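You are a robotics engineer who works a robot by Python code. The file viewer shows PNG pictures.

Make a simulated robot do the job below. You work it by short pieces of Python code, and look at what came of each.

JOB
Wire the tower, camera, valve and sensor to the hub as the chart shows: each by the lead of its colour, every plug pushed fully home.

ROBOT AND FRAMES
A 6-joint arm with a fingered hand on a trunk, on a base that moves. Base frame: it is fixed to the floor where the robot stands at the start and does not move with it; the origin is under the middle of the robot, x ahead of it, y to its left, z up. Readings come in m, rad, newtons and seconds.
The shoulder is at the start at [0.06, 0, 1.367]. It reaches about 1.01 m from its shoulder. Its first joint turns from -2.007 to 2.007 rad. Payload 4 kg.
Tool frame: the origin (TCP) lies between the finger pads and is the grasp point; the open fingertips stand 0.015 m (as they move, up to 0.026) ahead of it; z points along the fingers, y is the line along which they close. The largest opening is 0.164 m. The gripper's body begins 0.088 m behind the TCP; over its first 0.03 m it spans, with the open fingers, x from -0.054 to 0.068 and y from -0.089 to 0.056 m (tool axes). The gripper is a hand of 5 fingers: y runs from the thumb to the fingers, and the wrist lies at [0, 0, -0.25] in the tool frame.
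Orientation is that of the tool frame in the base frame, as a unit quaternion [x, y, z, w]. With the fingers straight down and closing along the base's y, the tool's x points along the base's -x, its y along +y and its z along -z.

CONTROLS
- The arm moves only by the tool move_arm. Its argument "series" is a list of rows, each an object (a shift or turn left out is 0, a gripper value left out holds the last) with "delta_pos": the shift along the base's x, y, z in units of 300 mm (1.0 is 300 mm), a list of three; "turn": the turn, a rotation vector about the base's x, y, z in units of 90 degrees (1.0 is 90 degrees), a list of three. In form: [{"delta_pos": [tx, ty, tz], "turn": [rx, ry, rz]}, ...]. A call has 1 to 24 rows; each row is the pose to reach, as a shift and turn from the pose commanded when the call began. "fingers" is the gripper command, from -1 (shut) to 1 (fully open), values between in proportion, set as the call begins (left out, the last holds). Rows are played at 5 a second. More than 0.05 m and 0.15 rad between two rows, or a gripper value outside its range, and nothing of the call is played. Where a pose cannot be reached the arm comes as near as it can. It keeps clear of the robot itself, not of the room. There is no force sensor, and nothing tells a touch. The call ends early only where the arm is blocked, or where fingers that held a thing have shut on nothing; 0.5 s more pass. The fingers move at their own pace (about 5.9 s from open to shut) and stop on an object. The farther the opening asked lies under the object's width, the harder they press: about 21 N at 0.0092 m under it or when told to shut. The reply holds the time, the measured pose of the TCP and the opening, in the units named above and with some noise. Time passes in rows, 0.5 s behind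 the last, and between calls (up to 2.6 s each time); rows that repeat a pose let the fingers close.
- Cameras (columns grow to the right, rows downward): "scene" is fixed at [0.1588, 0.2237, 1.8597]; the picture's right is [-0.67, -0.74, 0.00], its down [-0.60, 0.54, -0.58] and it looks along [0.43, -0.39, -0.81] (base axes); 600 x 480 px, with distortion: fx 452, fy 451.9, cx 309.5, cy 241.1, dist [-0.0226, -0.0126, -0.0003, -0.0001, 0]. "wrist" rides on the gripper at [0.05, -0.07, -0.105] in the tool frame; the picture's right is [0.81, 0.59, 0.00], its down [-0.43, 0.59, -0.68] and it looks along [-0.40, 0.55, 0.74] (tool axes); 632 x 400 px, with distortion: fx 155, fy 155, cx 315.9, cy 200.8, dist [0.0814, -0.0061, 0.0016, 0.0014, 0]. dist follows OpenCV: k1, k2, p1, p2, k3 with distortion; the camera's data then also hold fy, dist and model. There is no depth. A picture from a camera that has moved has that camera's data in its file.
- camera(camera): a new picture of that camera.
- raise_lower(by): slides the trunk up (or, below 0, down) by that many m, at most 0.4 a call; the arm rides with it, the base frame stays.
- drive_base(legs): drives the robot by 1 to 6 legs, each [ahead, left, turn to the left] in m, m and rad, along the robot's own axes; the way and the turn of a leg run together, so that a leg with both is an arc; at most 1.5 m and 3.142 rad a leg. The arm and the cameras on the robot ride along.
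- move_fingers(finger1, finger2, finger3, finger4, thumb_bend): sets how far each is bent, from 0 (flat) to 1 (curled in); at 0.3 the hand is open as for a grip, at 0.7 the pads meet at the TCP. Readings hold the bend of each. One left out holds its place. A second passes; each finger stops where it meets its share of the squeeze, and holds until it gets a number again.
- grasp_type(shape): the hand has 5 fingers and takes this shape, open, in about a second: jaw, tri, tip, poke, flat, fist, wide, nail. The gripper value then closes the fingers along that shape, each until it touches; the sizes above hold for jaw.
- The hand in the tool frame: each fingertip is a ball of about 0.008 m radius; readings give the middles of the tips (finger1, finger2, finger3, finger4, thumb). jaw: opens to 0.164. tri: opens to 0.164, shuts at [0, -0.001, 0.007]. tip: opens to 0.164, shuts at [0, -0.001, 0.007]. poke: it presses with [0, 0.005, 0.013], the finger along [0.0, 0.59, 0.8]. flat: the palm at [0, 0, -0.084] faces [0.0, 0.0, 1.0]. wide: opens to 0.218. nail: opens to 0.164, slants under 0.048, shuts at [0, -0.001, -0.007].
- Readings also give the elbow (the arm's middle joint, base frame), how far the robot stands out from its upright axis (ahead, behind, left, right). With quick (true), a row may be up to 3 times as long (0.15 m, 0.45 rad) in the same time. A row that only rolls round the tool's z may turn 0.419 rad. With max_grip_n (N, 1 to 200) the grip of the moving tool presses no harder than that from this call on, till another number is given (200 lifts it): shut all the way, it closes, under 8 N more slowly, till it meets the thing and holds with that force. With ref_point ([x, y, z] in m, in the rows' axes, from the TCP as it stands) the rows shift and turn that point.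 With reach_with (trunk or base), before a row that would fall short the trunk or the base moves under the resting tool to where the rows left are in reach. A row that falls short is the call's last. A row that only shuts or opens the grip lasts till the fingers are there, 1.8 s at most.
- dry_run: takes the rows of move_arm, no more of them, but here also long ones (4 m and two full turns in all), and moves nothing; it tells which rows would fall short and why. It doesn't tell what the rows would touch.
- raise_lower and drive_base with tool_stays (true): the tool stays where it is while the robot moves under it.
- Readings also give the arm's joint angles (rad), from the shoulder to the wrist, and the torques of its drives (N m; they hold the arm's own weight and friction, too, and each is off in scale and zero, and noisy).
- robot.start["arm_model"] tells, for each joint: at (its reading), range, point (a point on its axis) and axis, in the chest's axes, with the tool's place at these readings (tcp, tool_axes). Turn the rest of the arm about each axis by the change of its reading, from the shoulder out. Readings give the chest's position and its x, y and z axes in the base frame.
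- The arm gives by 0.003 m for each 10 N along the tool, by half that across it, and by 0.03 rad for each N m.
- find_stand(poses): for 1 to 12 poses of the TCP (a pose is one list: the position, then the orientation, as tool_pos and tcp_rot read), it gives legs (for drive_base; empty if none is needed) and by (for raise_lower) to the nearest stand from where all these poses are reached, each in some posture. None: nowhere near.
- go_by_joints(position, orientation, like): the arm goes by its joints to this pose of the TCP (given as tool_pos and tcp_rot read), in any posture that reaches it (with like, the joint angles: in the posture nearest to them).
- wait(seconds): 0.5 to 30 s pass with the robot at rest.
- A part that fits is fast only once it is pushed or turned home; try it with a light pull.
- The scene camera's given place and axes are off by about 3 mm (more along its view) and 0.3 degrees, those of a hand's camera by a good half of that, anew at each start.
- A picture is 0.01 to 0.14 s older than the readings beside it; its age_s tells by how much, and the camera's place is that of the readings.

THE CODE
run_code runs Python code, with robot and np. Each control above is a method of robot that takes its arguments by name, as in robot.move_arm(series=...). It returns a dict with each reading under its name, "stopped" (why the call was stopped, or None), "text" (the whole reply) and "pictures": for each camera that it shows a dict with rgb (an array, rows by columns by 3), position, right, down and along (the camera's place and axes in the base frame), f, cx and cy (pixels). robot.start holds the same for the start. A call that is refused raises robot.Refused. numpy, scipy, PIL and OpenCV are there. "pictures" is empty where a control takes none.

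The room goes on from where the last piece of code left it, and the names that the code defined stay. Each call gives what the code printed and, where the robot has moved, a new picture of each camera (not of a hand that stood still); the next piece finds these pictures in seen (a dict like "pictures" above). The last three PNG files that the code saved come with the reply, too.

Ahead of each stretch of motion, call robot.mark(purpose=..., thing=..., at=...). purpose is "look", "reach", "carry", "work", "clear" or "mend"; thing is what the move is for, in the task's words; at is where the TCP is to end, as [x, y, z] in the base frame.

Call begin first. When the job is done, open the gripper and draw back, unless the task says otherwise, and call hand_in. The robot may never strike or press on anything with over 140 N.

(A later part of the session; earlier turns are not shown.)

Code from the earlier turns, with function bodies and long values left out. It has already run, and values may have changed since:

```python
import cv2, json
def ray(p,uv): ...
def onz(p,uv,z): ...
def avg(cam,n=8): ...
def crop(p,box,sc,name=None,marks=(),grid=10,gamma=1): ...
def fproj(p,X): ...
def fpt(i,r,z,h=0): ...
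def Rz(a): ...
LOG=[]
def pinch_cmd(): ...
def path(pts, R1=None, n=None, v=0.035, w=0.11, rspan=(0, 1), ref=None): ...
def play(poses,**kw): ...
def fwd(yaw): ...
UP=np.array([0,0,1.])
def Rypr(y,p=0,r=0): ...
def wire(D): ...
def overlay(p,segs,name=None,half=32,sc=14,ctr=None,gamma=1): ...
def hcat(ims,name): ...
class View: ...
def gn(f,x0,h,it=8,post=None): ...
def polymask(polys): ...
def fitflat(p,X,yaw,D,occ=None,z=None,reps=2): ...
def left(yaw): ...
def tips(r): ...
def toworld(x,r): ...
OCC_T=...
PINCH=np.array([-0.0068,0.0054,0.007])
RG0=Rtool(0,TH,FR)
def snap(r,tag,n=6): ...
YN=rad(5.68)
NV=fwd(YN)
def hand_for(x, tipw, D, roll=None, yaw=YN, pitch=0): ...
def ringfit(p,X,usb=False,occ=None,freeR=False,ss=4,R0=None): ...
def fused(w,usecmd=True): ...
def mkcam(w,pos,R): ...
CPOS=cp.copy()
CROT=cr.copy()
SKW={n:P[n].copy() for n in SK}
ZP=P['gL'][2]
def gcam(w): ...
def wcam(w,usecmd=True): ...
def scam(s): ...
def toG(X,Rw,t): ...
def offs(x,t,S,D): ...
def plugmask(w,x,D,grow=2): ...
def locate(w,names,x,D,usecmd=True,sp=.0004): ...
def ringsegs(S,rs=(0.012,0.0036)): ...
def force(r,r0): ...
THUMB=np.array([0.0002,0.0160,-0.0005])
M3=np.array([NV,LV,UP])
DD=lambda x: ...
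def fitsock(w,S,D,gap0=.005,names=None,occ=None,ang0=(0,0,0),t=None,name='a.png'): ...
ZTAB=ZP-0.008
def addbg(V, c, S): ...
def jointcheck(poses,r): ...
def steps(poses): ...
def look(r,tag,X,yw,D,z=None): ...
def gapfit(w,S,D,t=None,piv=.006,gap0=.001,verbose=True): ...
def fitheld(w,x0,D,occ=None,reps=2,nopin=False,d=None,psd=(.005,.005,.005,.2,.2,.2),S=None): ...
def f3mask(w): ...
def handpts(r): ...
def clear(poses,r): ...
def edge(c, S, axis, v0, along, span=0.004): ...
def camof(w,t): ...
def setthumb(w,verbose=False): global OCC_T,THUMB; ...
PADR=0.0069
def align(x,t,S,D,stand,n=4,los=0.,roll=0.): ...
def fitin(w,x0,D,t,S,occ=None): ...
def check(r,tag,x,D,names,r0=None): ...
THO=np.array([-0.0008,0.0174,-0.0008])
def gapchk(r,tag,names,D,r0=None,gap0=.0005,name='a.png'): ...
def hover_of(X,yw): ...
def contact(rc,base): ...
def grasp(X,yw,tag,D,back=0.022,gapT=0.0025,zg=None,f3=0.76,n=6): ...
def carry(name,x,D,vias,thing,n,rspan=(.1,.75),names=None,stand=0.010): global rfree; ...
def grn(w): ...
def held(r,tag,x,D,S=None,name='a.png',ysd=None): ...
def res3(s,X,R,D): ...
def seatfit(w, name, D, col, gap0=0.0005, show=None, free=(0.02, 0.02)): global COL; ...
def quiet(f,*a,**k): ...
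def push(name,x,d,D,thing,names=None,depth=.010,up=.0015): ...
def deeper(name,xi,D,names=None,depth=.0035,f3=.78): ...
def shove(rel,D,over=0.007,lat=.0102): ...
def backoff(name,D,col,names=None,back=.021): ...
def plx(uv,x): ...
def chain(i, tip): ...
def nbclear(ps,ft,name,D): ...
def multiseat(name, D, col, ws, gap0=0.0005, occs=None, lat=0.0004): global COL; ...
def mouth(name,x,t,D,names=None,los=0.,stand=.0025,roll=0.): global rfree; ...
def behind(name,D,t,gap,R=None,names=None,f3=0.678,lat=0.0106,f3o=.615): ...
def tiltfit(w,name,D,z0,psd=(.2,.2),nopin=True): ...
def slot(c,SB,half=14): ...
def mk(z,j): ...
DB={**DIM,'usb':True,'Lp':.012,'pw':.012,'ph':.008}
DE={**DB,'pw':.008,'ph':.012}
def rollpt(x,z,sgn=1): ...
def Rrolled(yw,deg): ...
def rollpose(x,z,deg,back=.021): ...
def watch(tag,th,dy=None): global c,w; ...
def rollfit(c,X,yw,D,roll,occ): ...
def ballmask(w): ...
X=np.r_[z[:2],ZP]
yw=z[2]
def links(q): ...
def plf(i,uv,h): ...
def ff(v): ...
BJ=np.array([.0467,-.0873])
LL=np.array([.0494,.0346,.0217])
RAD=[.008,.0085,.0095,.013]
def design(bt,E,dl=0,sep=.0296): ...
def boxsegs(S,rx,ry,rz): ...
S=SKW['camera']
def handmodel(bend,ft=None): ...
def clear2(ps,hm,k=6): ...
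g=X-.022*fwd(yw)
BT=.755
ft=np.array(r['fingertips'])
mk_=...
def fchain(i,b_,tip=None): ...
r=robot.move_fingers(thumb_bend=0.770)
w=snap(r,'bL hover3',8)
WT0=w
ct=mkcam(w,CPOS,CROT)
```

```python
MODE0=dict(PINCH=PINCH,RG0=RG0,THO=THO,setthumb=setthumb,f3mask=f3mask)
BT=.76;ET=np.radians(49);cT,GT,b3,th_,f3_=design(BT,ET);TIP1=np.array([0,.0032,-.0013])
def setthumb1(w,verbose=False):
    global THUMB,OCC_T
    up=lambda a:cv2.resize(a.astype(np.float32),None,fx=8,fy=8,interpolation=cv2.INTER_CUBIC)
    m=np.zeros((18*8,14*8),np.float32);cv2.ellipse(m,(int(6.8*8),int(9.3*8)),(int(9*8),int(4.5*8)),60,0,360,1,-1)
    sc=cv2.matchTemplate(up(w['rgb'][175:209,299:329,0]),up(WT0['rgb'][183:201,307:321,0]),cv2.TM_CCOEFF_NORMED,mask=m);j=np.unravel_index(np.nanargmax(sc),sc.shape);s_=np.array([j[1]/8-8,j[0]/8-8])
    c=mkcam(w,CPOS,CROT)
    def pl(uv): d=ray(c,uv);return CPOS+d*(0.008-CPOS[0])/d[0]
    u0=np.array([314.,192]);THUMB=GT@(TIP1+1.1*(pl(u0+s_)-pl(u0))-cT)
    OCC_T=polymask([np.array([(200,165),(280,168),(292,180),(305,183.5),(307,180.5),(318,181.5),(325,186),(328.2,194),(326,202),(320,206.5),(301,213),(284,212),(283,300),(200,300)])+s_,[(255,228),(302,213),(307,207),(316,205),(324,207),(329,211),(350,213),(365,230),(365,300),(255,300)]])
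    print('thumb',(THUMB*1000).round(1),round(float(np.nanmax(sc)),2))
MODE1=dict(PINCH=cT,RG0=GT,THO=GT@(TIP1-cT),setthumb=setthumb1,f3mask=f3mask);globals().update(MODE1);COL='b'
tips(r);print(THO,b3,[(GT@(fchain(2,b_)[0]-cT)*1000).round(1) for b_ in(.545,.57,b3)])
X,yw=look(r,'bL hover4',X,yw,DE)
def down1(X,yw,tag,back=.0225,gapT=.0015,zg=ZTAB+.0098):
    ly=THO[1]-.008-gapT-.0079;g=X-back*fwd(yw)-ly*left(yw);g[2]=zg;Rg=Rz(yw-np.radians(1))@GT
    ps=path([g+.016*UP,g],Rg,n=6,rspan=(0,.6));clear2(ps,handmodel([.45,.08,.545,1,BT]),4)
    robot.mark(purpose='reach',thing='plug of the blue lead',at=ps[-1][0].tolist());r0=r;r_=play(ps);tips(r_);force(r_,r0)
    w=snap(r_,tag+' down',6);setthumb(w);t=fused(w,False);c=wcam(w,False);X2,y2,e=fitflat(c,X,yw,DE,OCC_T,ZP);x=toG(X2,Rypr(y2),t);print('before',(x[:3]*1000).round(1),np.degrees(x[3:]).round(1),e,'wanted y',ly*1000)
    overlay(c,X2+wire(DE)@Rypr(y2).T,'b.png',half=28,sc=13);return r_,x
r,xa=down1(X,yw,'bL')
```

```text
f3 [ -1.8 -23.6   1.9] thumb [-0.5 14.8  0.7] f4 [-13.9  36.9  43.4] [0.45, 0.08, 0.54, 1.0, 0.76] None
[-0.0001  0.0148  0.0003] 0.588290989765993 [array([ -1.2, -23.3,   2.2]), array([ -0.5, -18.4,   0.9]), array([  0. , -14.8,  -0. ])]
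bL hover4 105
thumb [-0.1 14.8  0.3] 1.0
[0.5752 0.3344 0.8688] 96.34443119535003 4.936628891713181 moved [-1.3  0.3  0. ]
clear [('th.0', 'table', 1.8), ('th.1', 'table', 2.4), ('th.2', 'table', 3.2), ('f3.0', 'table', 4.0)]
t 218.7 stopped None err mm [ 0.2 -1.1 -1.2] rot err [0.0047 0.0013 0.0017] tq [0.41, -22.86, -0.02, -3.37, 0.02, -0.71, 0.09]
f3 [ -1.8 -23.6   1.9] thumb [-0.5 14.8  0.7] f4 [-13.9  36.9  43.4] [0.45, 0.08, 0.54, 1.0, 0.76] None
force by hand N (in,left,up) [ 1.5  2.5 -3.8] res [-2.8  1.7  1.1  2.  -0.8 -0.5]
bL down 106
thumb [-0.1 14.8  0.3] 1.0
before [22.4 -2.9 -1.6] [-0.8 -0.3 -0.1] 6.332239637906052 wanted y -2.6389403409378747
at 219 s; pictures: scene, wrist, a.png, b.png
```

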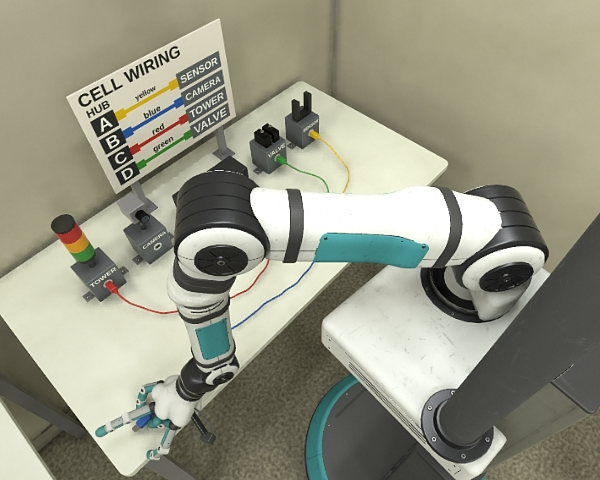

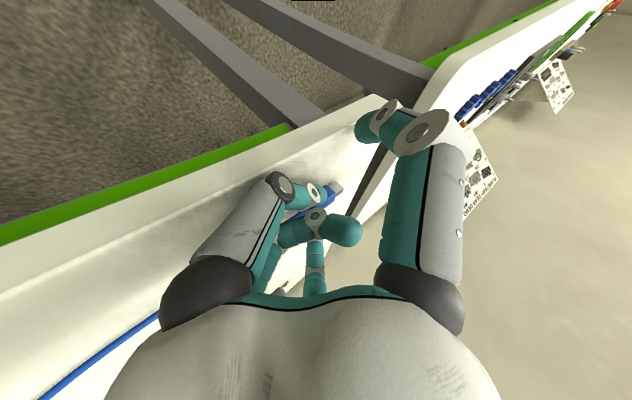

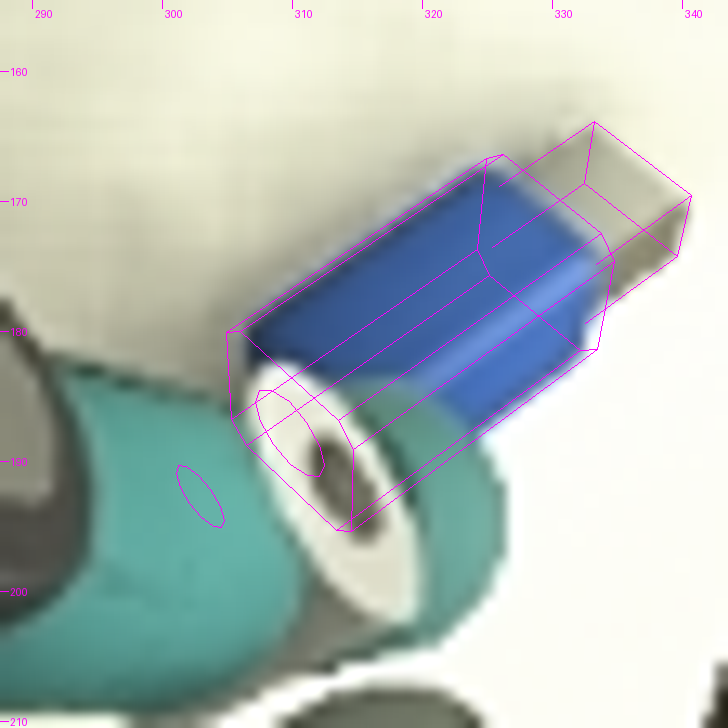

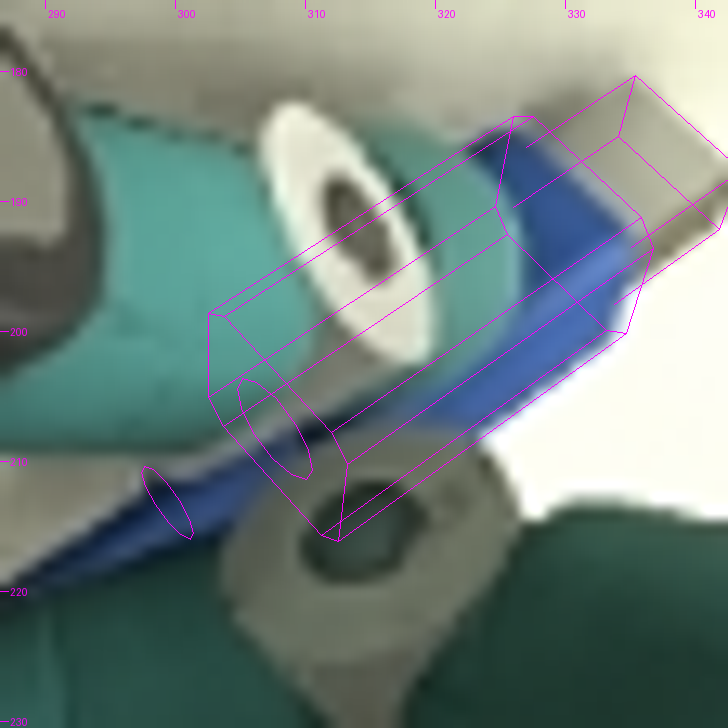

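```python
def held(r,tag,x,D,S=None,name='a.png',ysd=None):
    w=snap(r,tag);setthumb(w);ysd=(.2 if S is None else .003) if ysd is None else ysd
    x=fitheld(w,x,D,nopin=S is not None and not D['usb'],S=S,reps=3,psd=(.005,.005,.005,ysd,.2,.2));w['x']=x;u=CTR
    hcat([overlay(gcam(w),x[:3]+wire(D)@Rypr(*x[3:]).T,half=32,sc=11,ctr=u,gamma=.8),crop(w,(u[0]-32,u[1]-32,u[0]+32,u[1]+32),11,gamma=.8)],name);return x
def view(w,t,x,D,S,name='a.png'):
    c=camof(w,t);Xw,Rw=toworld(x,t);u=CTR
    sg=np.r_[ringsegs(S,(.012,)),boxsegs(S,(0,0),(-.0067,.0067),(-.0047,.0047))] if D['usb'] else ringsegs(S)
    hcat([overlay(c,np.r_[Xw+wire(D)@Rw.T,sg],half=32,sc=11,ctr=u,gamma=.8),crop(w,(u[0]-32,u[1]-32,u[0]+32,u[1]+32),11,gamma=.8)],name)
MODE0['CTR']=(320,178);MODE1['CTR']=CTR=(328,190)
r=robot.move_fingers(finger3=0.71);tips(r);print(r['time'])
xb=held(r,'bL gripped',xa+[.001,.003,0,.05,0,0],DE,ysd=.03)
s=scam(avg('scene',8));Xw,Rw=toworld(xb,fused(LOG[-1],False));overlay(s,Xw+wire(DE)@Rw.T,'b.png',half=24,sc=14)
```

```text
f3 [  3.1 -15.1  -2.7] thumb [ 0.2 15.3 -0. ] f4 [-13.9  36.9  43.4] [0.45, 0.08, 0.58, 1.0, 0.76] None
220.0
bL gripped 107
thumb [ 0.6 14.6 -0.7] 0.99
plug mm [25.28 -0.55 -3.25] ypr deg [-0.9 -2.4  7.9] tip [37.27 -0.74 -3.75] bloom -0.71 rms 7.8
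at 220 s; pictures: scene, wrist, a.png, b.png
```

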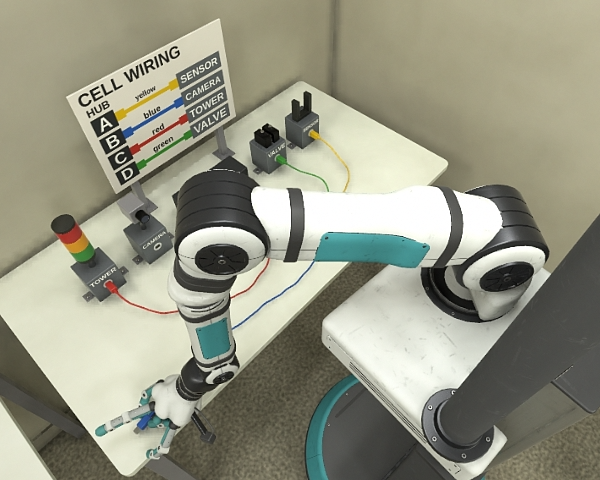

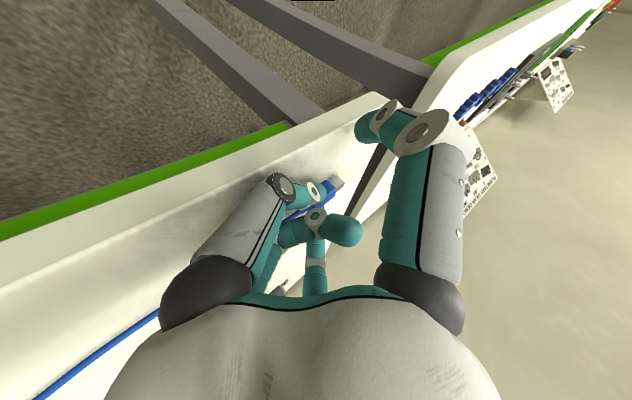

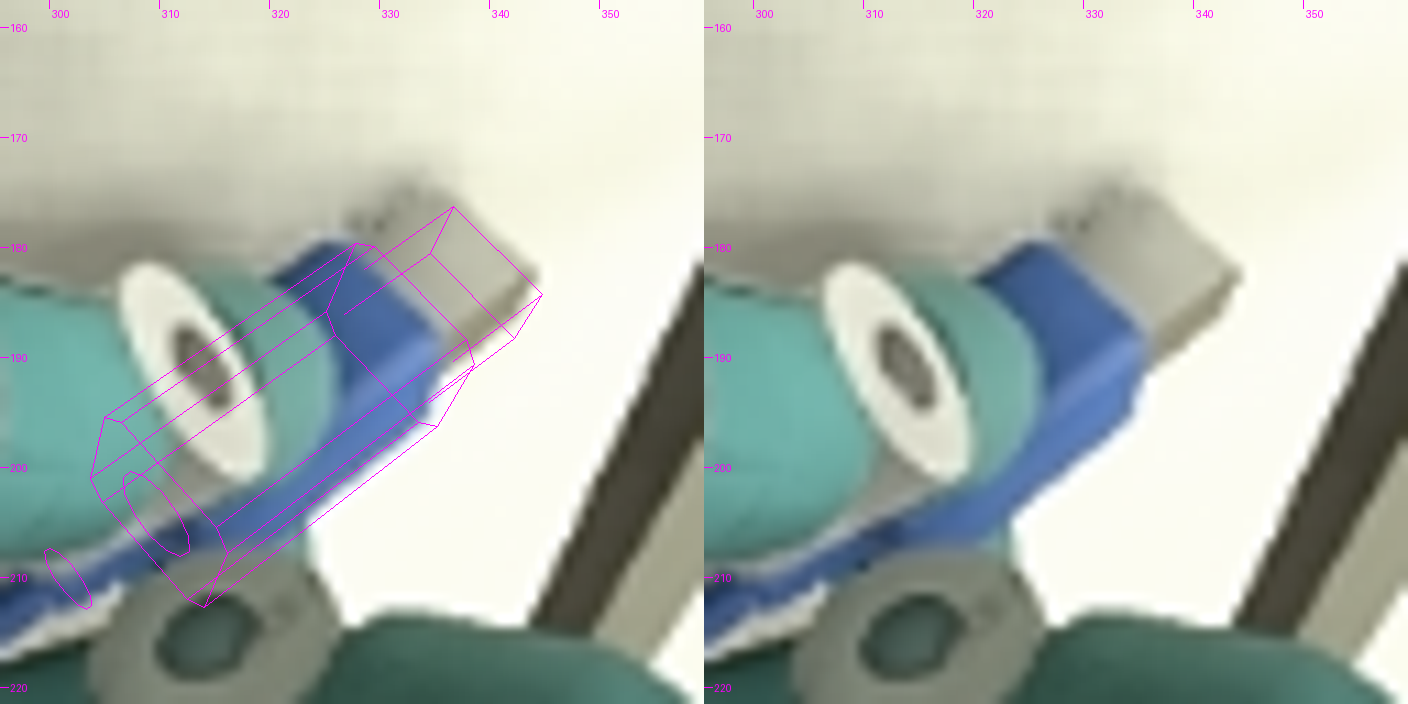

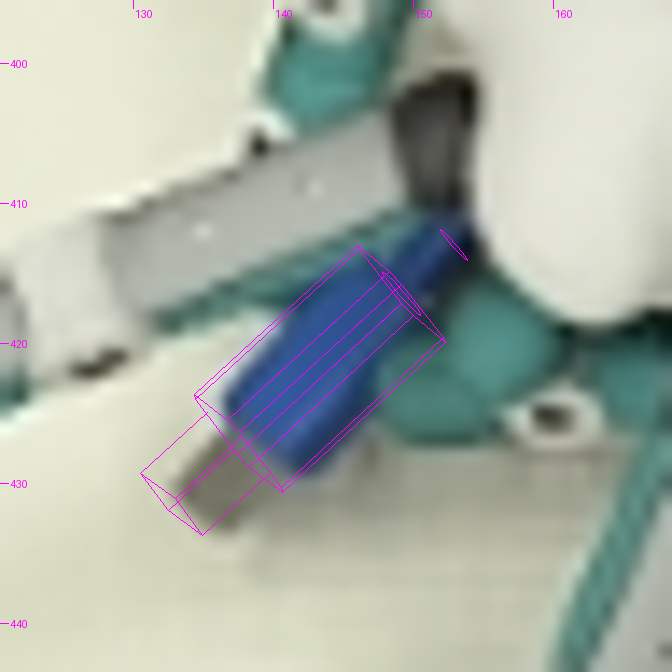

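```python
def handmask(s,t,rr,zmax):
    m=np.zeros((480*4,600*4),np.uint8)
    for i in range(5):
        ch=[t[0]+t[1]@q for q in fchain(i,rr['bend'][i],rr['fingertips'][i])]
        for j in range(3):
            for u in np.linspace(0,1,12):
                P=(1-u)*ch[j]+u*ch[j+1];dd=(P-s['position'])@s['along']
                if dd<zmax: uv=fproj(s,P);cv2.circle(m,(int(uv[0]*4+2),int(uv[1]*4+2)),int(4*(452*((1-u)*RAD[j]+u*RAD[j+1])/dd+1.3)),1,-1)
    for P,ra in[(np.array([0,0,z_]),ra) for z_,ra in((-.1,.06),(-.13,.055),(-.17,.045),(-.21,.05),(-.25,.06))]+[(CPOS-.012*CROT[:,2],.018)]:
        P=t[0]+t[1]@P;dd=(P-s['position'])@s['along'];uv=fproj(s,P);cv2.circle(m,(int(uv[0]*4+2),int(uv[1]*4+2)),int(4*(452*ra/dd)),1,-1)
    return m.reshape(480,4,600,4).mean((1,3))>.3
def fit2(w,s,x0,D,t=None,S=None,ds=None,nopin=False,name='a.png',ssd=.0004,tsd=.0007):
    t=fused(w,False) if t is None else t;p=gcam(w);z=np.r_[x0,0,0,0];z0=z.copy();Dz=lambda z:{**D,'W':D['W']+2*z[6],'H':D['H']+2*z[6]}
    ds=np.zeros(3) if ds is None else ds
    def sw(z): Xw,Rw=toworld(z[:6],t);return Xw+ds+z[7]*s['right']+z[8]*s['down'],Rw
    for rep in range(3):
        Xw,Rw=sw(z);hm=handmask(s,t,w['r'],(Xw-.015*Rw[:,0]-s['position'])@s['along']+.012)
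        V=View(p,z[:3],Rypr(*z[3:6]),D,OCC_T,nopin=nopin,ss=4,grow=2);V2=View(s,Xw,Rw,D,hm,nopin=nopin,ss=6,grow=2)
        if S is not None: addbg(V,camof(w,t),S);addbg(V2,{**s,'position':s['position']-ds},S)
        def f(z):
            R=Rypr(*z[3:6]);return np.r_[V.res(z[:3],R,Dz(z)),1.5*V2.res(*sw(z),D),15*(z-z0)/np.array([.005,.005,.005,.2,.2,.2,.0002,ssd/4,ssd/4]),(R[:,1]@(THUMB-z[:3])-PADR-D['W']/2)*60/tsd]
        z,e,sd=gn(f,z,[2.5e-4]*3+[.015]*3+[2e-4]*3,post=lambda:(V.reweight(),V2.reweight()))
    R=Rypr(*z[3:6]);print('plug mm',(z[:3]*1000).round(2),'ypr',np.degrees(z[3:6]).round(1),'tip',((z[:3]+R[:,0]*D['Lp'])*1000).round(2),'bloom,ds',(z[6:]*1000).round(2),'thumb',(R.T@(THUMB-z[:3])*1000).round(1),'f3',(R.T@(RG0@(np.array(w['r']['fingertips'][2])-PINCH)-z[:3])*1000).round(1),'rms',round(e,1))
    Xw,Rw=sw(z);u=fproj(s,Xw).round()
    hcat([overlay(p,z[:3]+wire(D)@R.T,half=32,sc=9,ctr=CTR,gamma=.8),overlay(s,Xw+wire(D)@Rw.T,half=18,sc=16,ctr=u,gamma=.8),crop(s,(u[0]-18,u[1]-18,u[0]+18,u[1]+18),16,gamma=.8)],name);return z[:6]
w=LOG[-1];xb=fit2(w,s,np.r_[.024,.004,-.0016,np.radians([9,0,3])],DE)
```

```text
plug mm [23.91  2.28 -3.69] ypr [ 5.5 -1.3  2.9] tip [35.85  3.43 -3.96] bloom,ds [ 0.14  0.14 -0.25] thumb [-22.1  14.6   1.8] f3 [-22.4 -15.3   1.3] rms 6.9
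at 220 s; pictures: a.png
```

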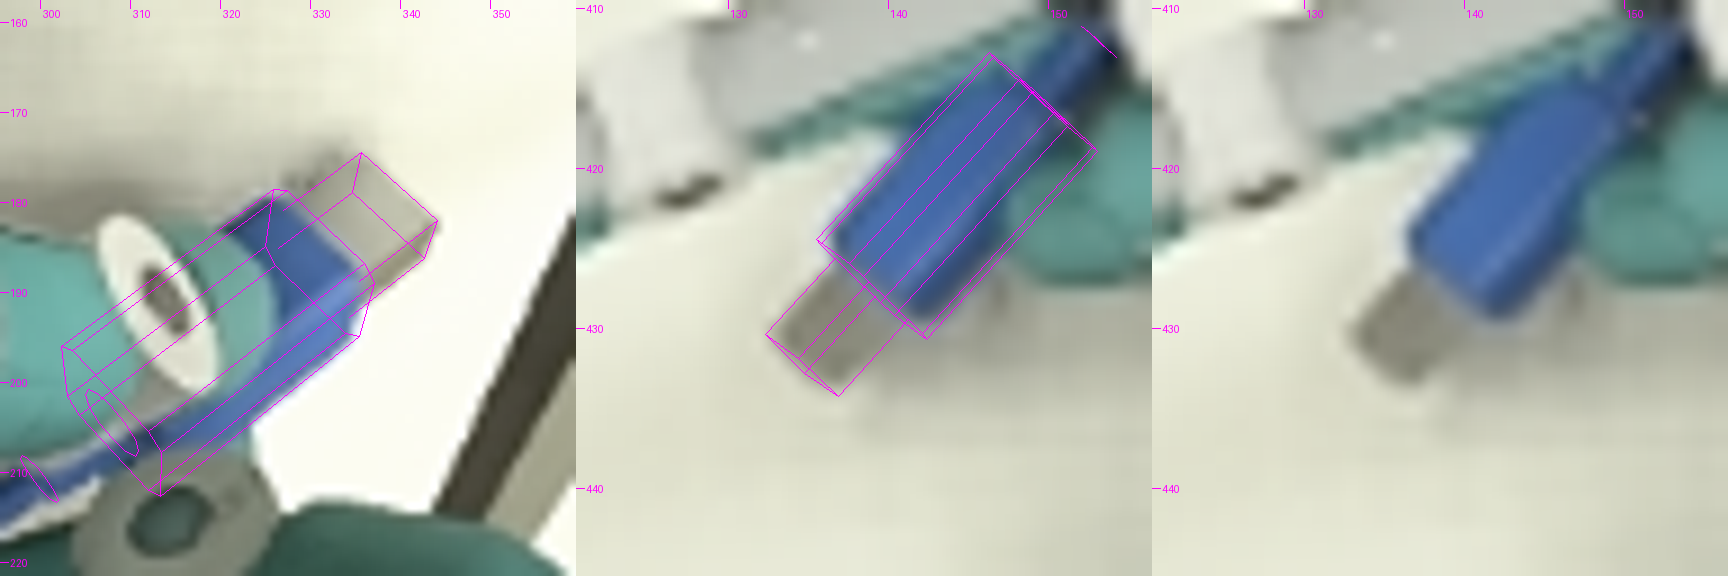

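```python
S=SKW['camera'];b=pinch_cmd();g,Rt=hand_for(xb,S-.014*NV+.002*UP,DE,roll=np.pi/2)
ps=path([b+[.003,-.004,.035],np.array([0.68,0.22,0.965]),np.array([0.79,0.09,0.955]),g-.025*NV+.008*UP,g],Rt,n=30,rspan=(.1,.8));steps(ps);jointcheck(ps,r)
hm=handmodel(r['bend'],r['fingertips']);clear2(ps[2:],hm);clear2([(ps[-1][0]+.024*NV-.002*UP,Rt)],hm)
robot.mark(purpose='carry',thing='blue plug to the camera',at=(ps[-1][0]+.014*NV).tolist())
r=play(ps[:6]);tips(r);w=snap(r,'bL lifted');setthumb(w);s=scam(avg('scene',8));xb=fit2(w,s,xb,DE)
```

```text
30 rows; max step 0.021 0.12687588819221501
q min [-0.95  1.05  1.55 -0.88 -1.14  0.63  0.  ] max [-0.15  1.37  1.99 -0.35 -0.65  2.67  0.  ] step [0.05 0.03 0.05 0.05 0.04 0.11 0.  ]
clear [('f1.0', 'camera', 9.7), ('f2.1', 'hub', 11.3), ('f3.2', 'table', 11.5), ('f2.0', 'hub', 13.2), ('f3.1', 'table', 14.5), ('f1.1', 'lens', 17.4)]
clear [('f1.0', 'camera', 6.1), ('f2.2', 'hub', 7.5), ('f1.0', 'post', 7.5), ('f2.1', 'hub', 8.3), ('f3.2', 'table', 9.5), ('f1.1', 'camhead', 9.9)]
t 221.8 stopped None err mm [ 1.7 -0.5 -0.4] rot err [ 0.0009  0.0003 -0.0007] tq [-0.55, -22.29, 0.12, -3.68, 0.26, -0.91, 0.04]
f3 [  1.9 -12.5  -6.8] thumb [ 0.8 16.6 -4.9] f4 [-13.9  36.9  43.4] [0.45, 0.08, 0.59, 1.0, 0.75] None
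bL lifted 108
thumb [ 0.8 16.1 -3.7] 0.96
plug mm [23.95  4.01 -6.57] ypr [4.4 1.3 9.4] tip [35.91  4.94 -6.31] bloom,ds [0.03 0.23 0.38] thumb [-22.   14.2   1.1] f3 [-23.3 -14.5   2.7] rms 8.3
at 222 s; pictures: scene, wrist, a.png
```

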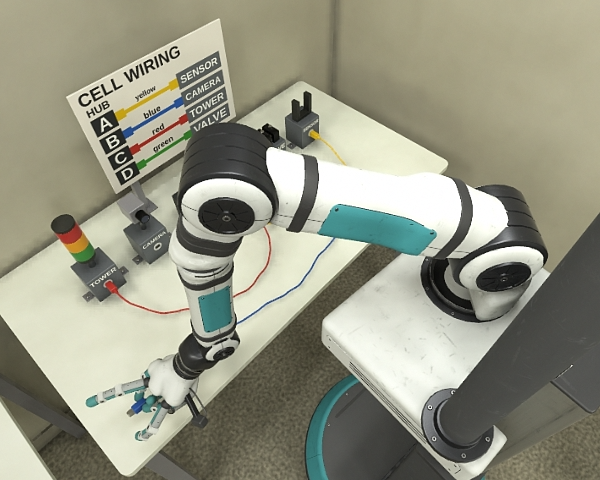

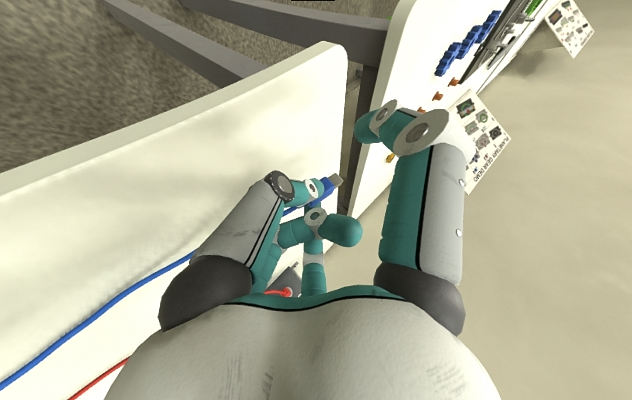

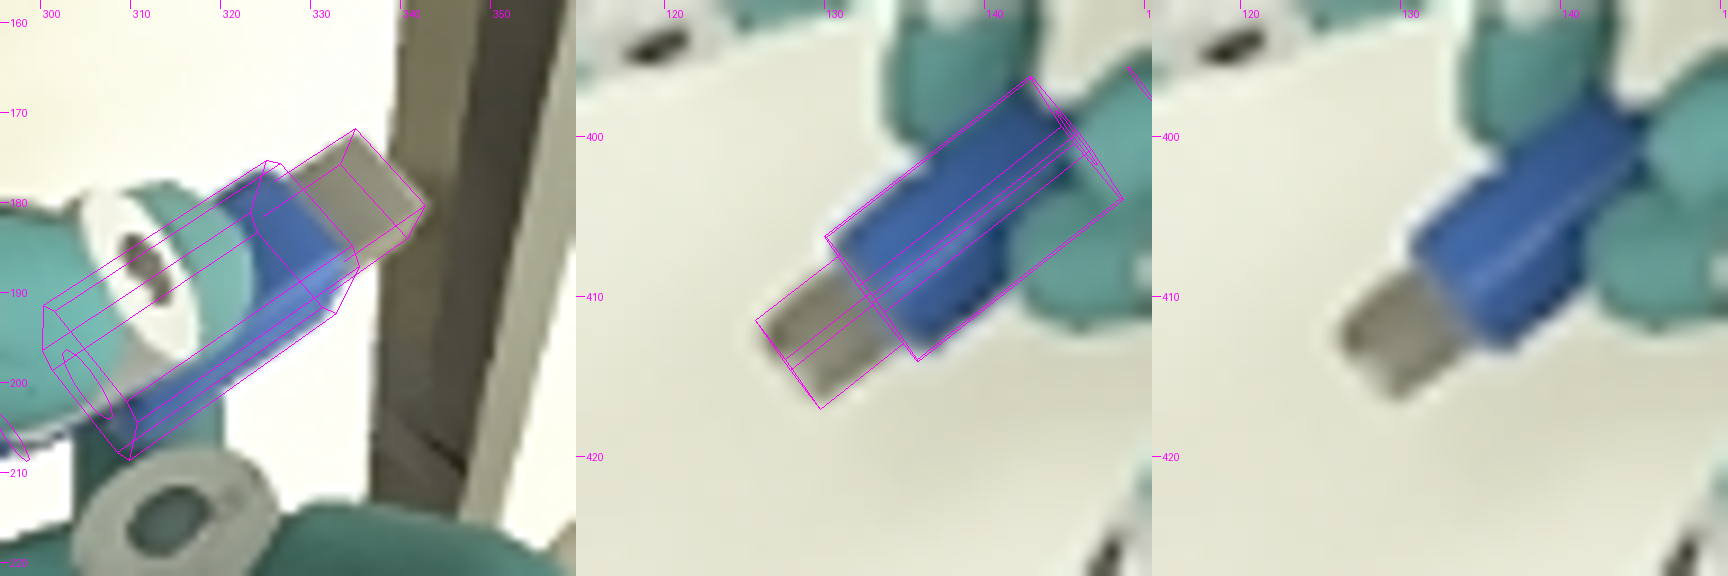

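```python
b=pinch_cmd();g,Rt=hand_for(xb,S-.012*NV+.0015*UP,DE,roll=np.pi/2)
ps=path([np.array([0.68,0.22,0.965]),np.array([0.79,0.09,0.955]),g-.025*NV+.008*UP,g],Rt,n=24,rspan=(0,.78));steps(ps);jointcheck(ps,r)
hm=handmodel(r['bend'],r['fingertips']);c1=clear2(ps,hm);clear2([(ps[-1][0]+.022*NV-.0015*UP,Rt)],hm)
assert c1>.003
r=play(ps);tips(r);rfree=r;w=snap(r,'camera pre',8);setthumb(w);s=scam(avg('scene',10))
t=locate(w,['camera'],xb,DE);w['t']=t;xe=fit2(w,s,xb,DE,t,S);d=offs(xe,t,S,DE);view(w,t,xe,DE,S,'b.png')
```

```text
24 rows; max step 0.023 0.12524180761173917
q min [-0.86  1.04  1.57 -0.91 -1.05  0.87  0.  ] max [-0.15  1.33  2.   -0.47 -0.72  2.61  0.  ] step [0.05 0.03 0.05 0.04 0.03 0.11 0.  ]
clear [('f1.0', 'camera', 8.0), ('f2.1', 'hub', 8.8), ('f2.0', 'hub', 11.8), ('f1.1', 'lens', 14.2), ('f3.2', 'table', 15.5), ('f3.1', 'table', 17.8)]
clear [('f1.0', 'camera', 5.1), ('f2.2', 'hub', 5.8), ('f2.1', 'hub', 7.2), ('f1.1', 'camhead', 8.1), ('f1.0', 'post', 8.4), ('f1.1', 'lens', 10.9)]
t 227.0 stopped None err mm [ 0.2 -0.5 -1. ] rot err [-0.0037 -0.0017 -0.0033] tq [-0.16, -25.29, -0.22, -4.67, 0.26, -1.04, 0.0]
f3 [  3.7 -11.9  -6.9] thumb [ 0.8 16.6 -4.9] f4 [-13.9  36.9  43.4] [0.45, 0.08, 0.59, 1.0, 0.75] None
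camera pre 109
thumb [ 1.2 15.6 -3.7] 0.74
locate [-0.53  0.3  -0.23  0.03  0.18  0.16] [-0.5  0.1] [np.float64(14.2)]
plug mm [24.68  3.72 -7.84] ypr [ 5.7 -1.7  9. ] tip [36.62  4.91 -8.19] bloom,ds [ 0.07  0.19 -0.06] thumb [-22.3  14.6   1.3] f3 [-22.4 -13.3   2.4] rms 6.0
tip-socket mm (in,left,up) [-12.42   1.71   0.33] ypr [ 3.   0.8 89.4]
at 227 s; pictures: scene, wrist, a.png, b.png
```

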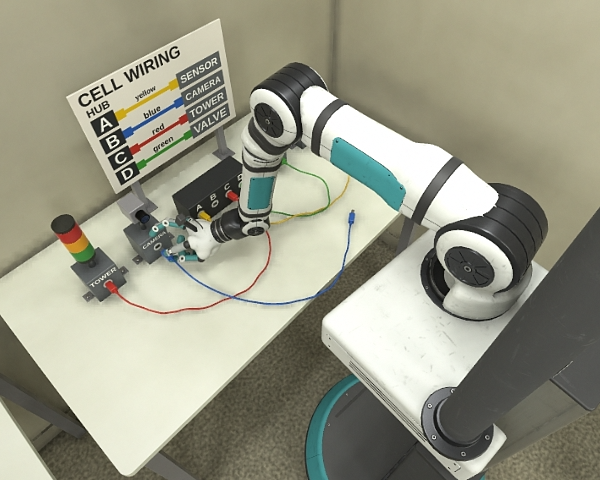

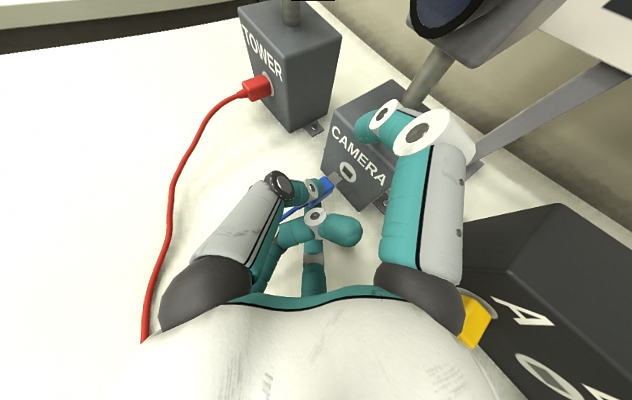

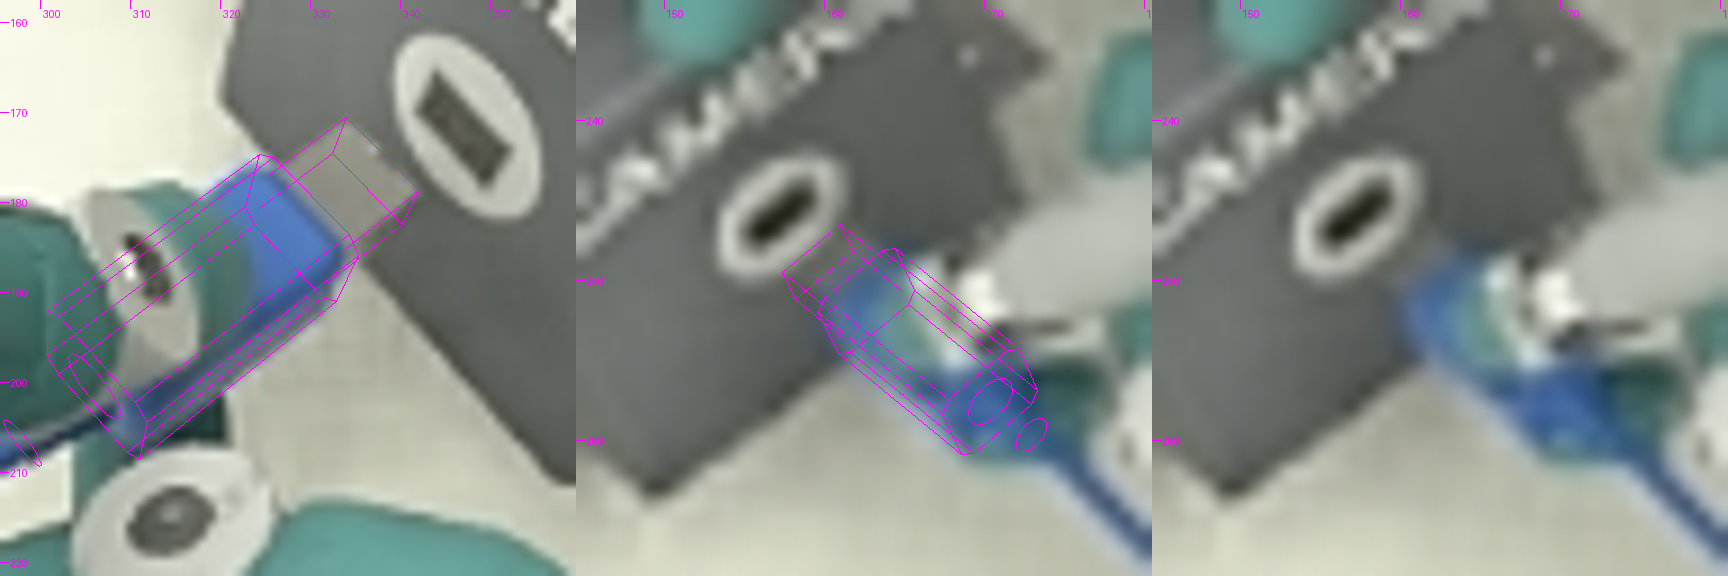

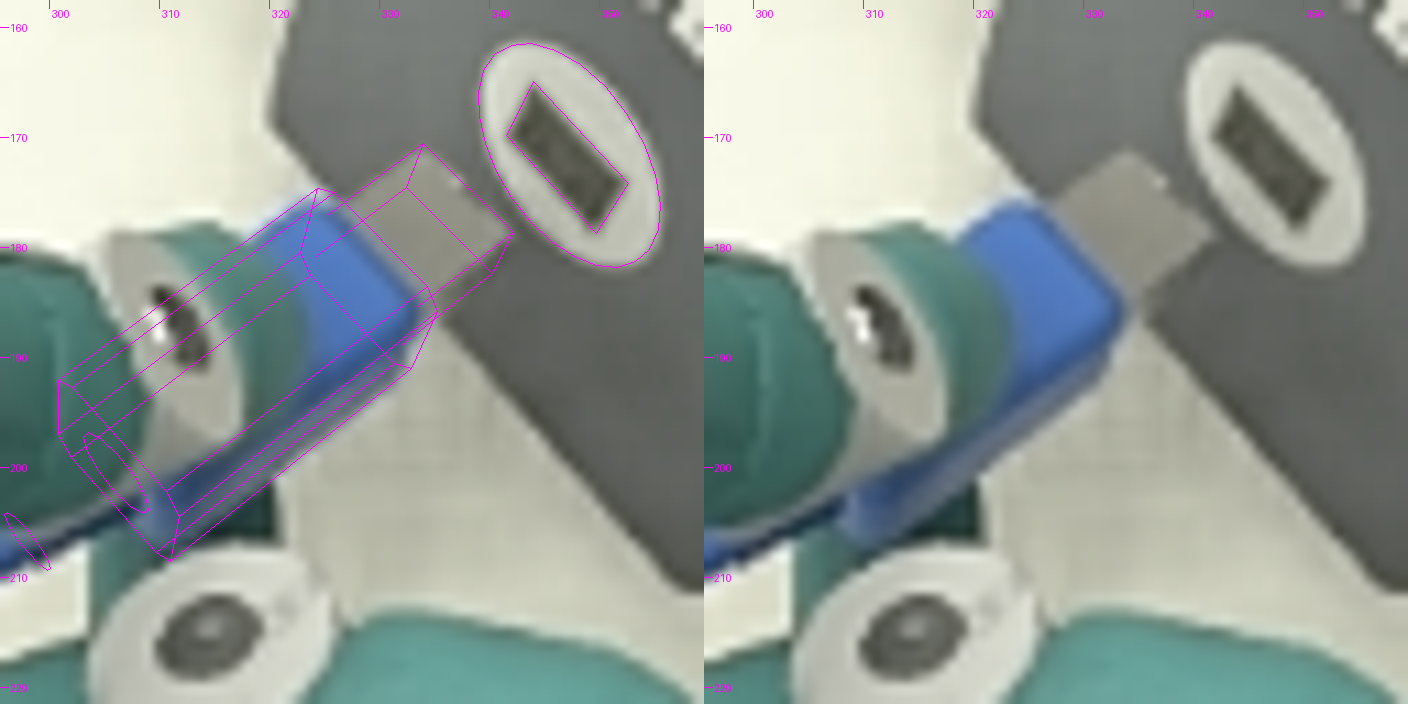

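```python
uv,Xs,e,_=ringfit(s,S,True,None);dsc=Xs-S;print('scene ring offset',(M3@dsc*1000).round(2),e)
x2=fit2(w,s,xe,DE,t,S,ds=dsc,ssd=.0002,tsd=.0015);offs(x2,t,S,DE)
x3=fitheld(w,xe,DE,S=S,reps=3);offs(x3,t,S,DE)
c=camof(w,t);print('bottom',edge(c,S,2,-.044,(-.03,-.015)),'R',ringfit(c,S,True,OCC_T|plugmask(w,xe,DE),True)[3])
ims=[];Xc=onz(s,(352.8,212.5),ZP);dd=Xc-onz(s,(351.2,222),ZP);yc=np.arctan2(dd[1],dd[0])
for D_ in(DE,DB):
    X_,y_,e=fitflat(s,Xc,yc,D_,None,ZP,reps=3);print(D_['pw'],X_,np.degrees(y_),e);ims.append(overlay(s,X_+wire(D_)@Rypr(y_).T,half=12,sc=18,ctr=(352,215)))
hcat(ims+[crop(s,(340,203,364,227),18)],'b.png');crop(s,(150,190,400,330),6,'c.png')
```

```text
scene ring offset [ 0.    0.17 -0.11] 11.596921119264866
plug mm [24.32  4.37 -7.44] ypr [ 6.  -1.1  8.4] tip [36.25  5.62 -7.68] bloom,ds [-0.02  0.04 -0.01] thumb [-21.8  14.    1.3] f3 [-22.2 -13.9   2.2] rms 6.0
tip-socket mm (in,left,up) [-12.73   1.32   1.15] ypr [ 2.5  1.2 88.8]
plug mm [24.92  3.45 -7.91] ypr deg [ 5.5 -0.6  7.5] tip [36.86  4.6  -8.03] bloom 0.06 rms 5.1
tip-socket mm (in,left,up) [-12.2    1.5    0.03] ypr [ 1.9  0.8 87.9]
bottom (-42.0, 34.6) R 0.012006636611308468
0.008 [ 0.68   -0.4057  0.8688] -52.2090368190657 4.141039391303436
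0.012 [ 0.6802 -0.4065  0.8688] -52.71333471419819 4.7602936960136795
at 227 s; pictures: a.png, b.png, c.png
```

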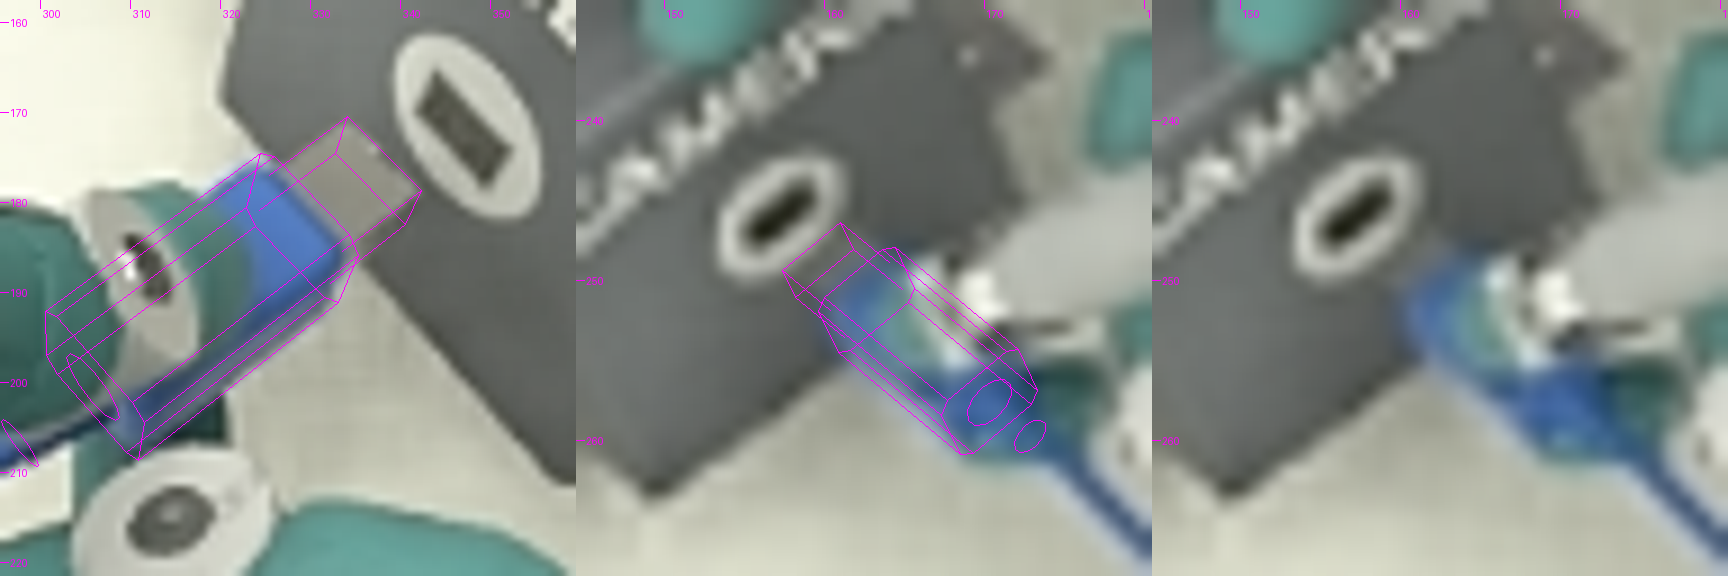

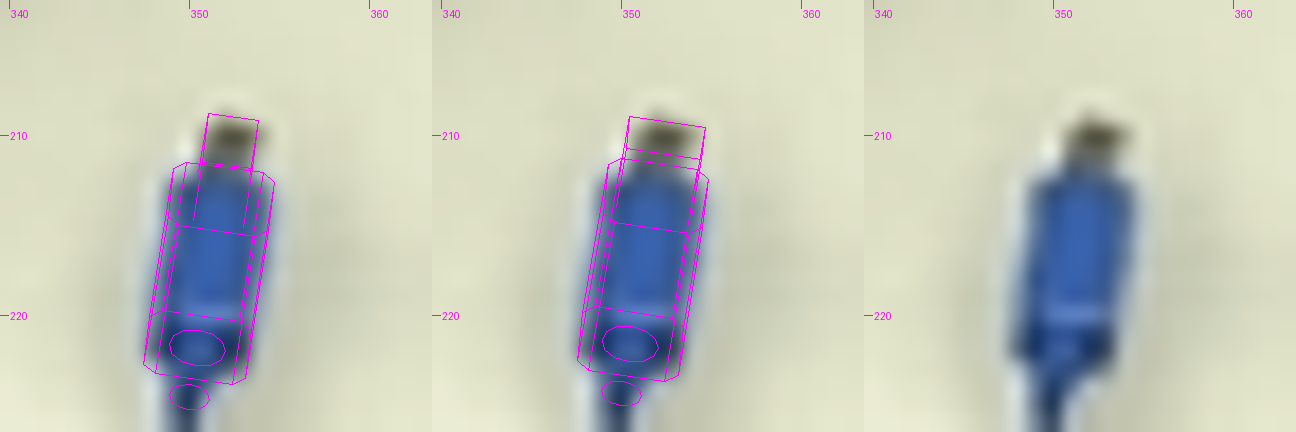

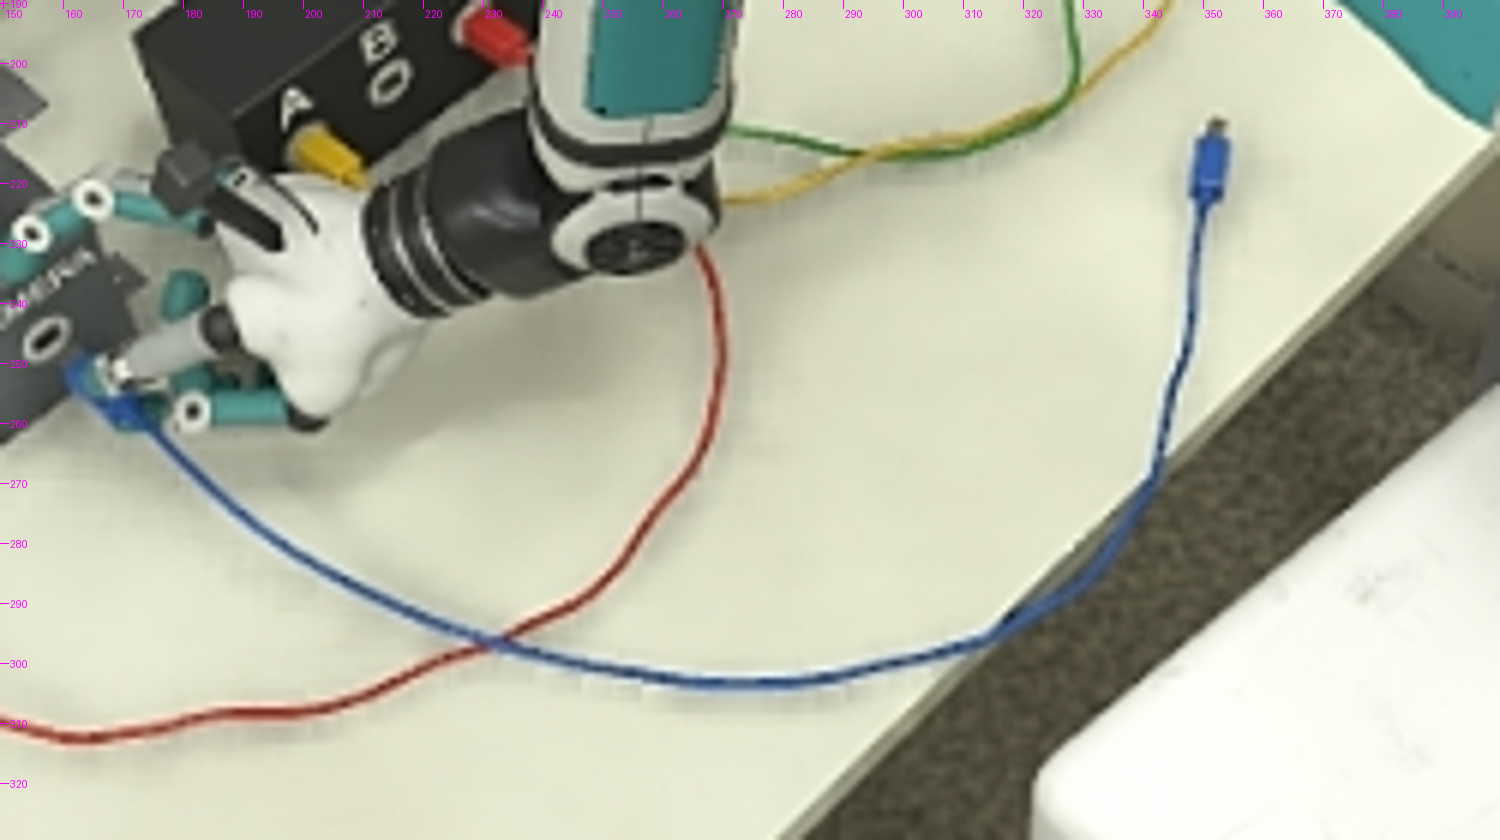

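```python
xe=(xe+x2+x3)/3
ps=align(xe,t,S,DE,.002,n=3,roll=np.pi/2);clear2(ps+[(ps[-1][0]+.012*NV,ps[-1][1])],hm)
r=play(ps);tips(r);rfree=r;w=snap(r,'camera mouth',8);setthumb(w);s=scam(avg('scene',10))
t=locate(w,['camera'],xe,DE);w['t']=t
x2=fit2(w,s,xe,DE,t,S,ds=dsc,ssd=.0002,tsd=.0015,nopin=True);d2=offs(x2,t,S,DE)
x3=fitheld(w,xe,DE,S=S,reps=3,psd=(.005,.005,.005,.003,.2,.2));d3=offs(x3,t,S,DE);d1=offs(xe,t,S,DE);view(w,t,xe,DE,S,'b.png')
```

```text
clear [('f2.2', 'hub', 5.0), ('f2.1', 'hub', 5.5), ('f1.0', 'camera', 6.0), ('f1.0', 'post', 7.0), ('f1.1', 'camhead', 7.3), ('f2.0', 'hub', 9.9)]
t 227.9 stopped None err mm [-0.7 -0.4  0.4] rot err [-0.0009 -0.0041  0.0023] tq [-0.04, -25.38, 0.16, -5.58, 0.26, -1.23, -0.06]
f3 [  3.7 -11.9  -6.9] thumb [ 0.8 16.6 -4.9] f4 [-13.9  36.9  43.4] [0.45, 0.08, 0.59, 1.0, 0.75] None
camera mouth 110
thumb [ 1.2 15.6 -3.7] 0.72
locate [-0.09 -0.3  -0.15 -0.05  0.06 -0.09] [0.1 0.3] [np.float64(20.1)]
plug mm [24.27  4.46 -8.14] ypr [ 8.1 -3.   8.5] tip [36.14  6.16 -8.77] bloom,ds [ 0.    0.01 -0.01] thumb [-21.4  14.7   1.2] f3 [-22.7 -13.2   2. ] rms 6.0
tip-socket mm (in,left,up) [-2.07  0.63  1.4 ] ypr [ 2.4  2.3 90.2]
plug mm [24.46  3.58 -8.15] ypr deg [ 5.6 -0.2  9.7] tip [36.4   4.74 -8.2 ] bloom 0.32 rms 5.4
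tip-socket mm (in,left,up) [-1.96 -0.14  0.06] ypr [-0.7  0.1 91.5]
tip-socket mm (in,left,up) [-1.75 -0.34  0.37] ypr [ 0.2  0.1 90.1]
at 228 s; pictures: scene, wrist, a.png, b.png
```

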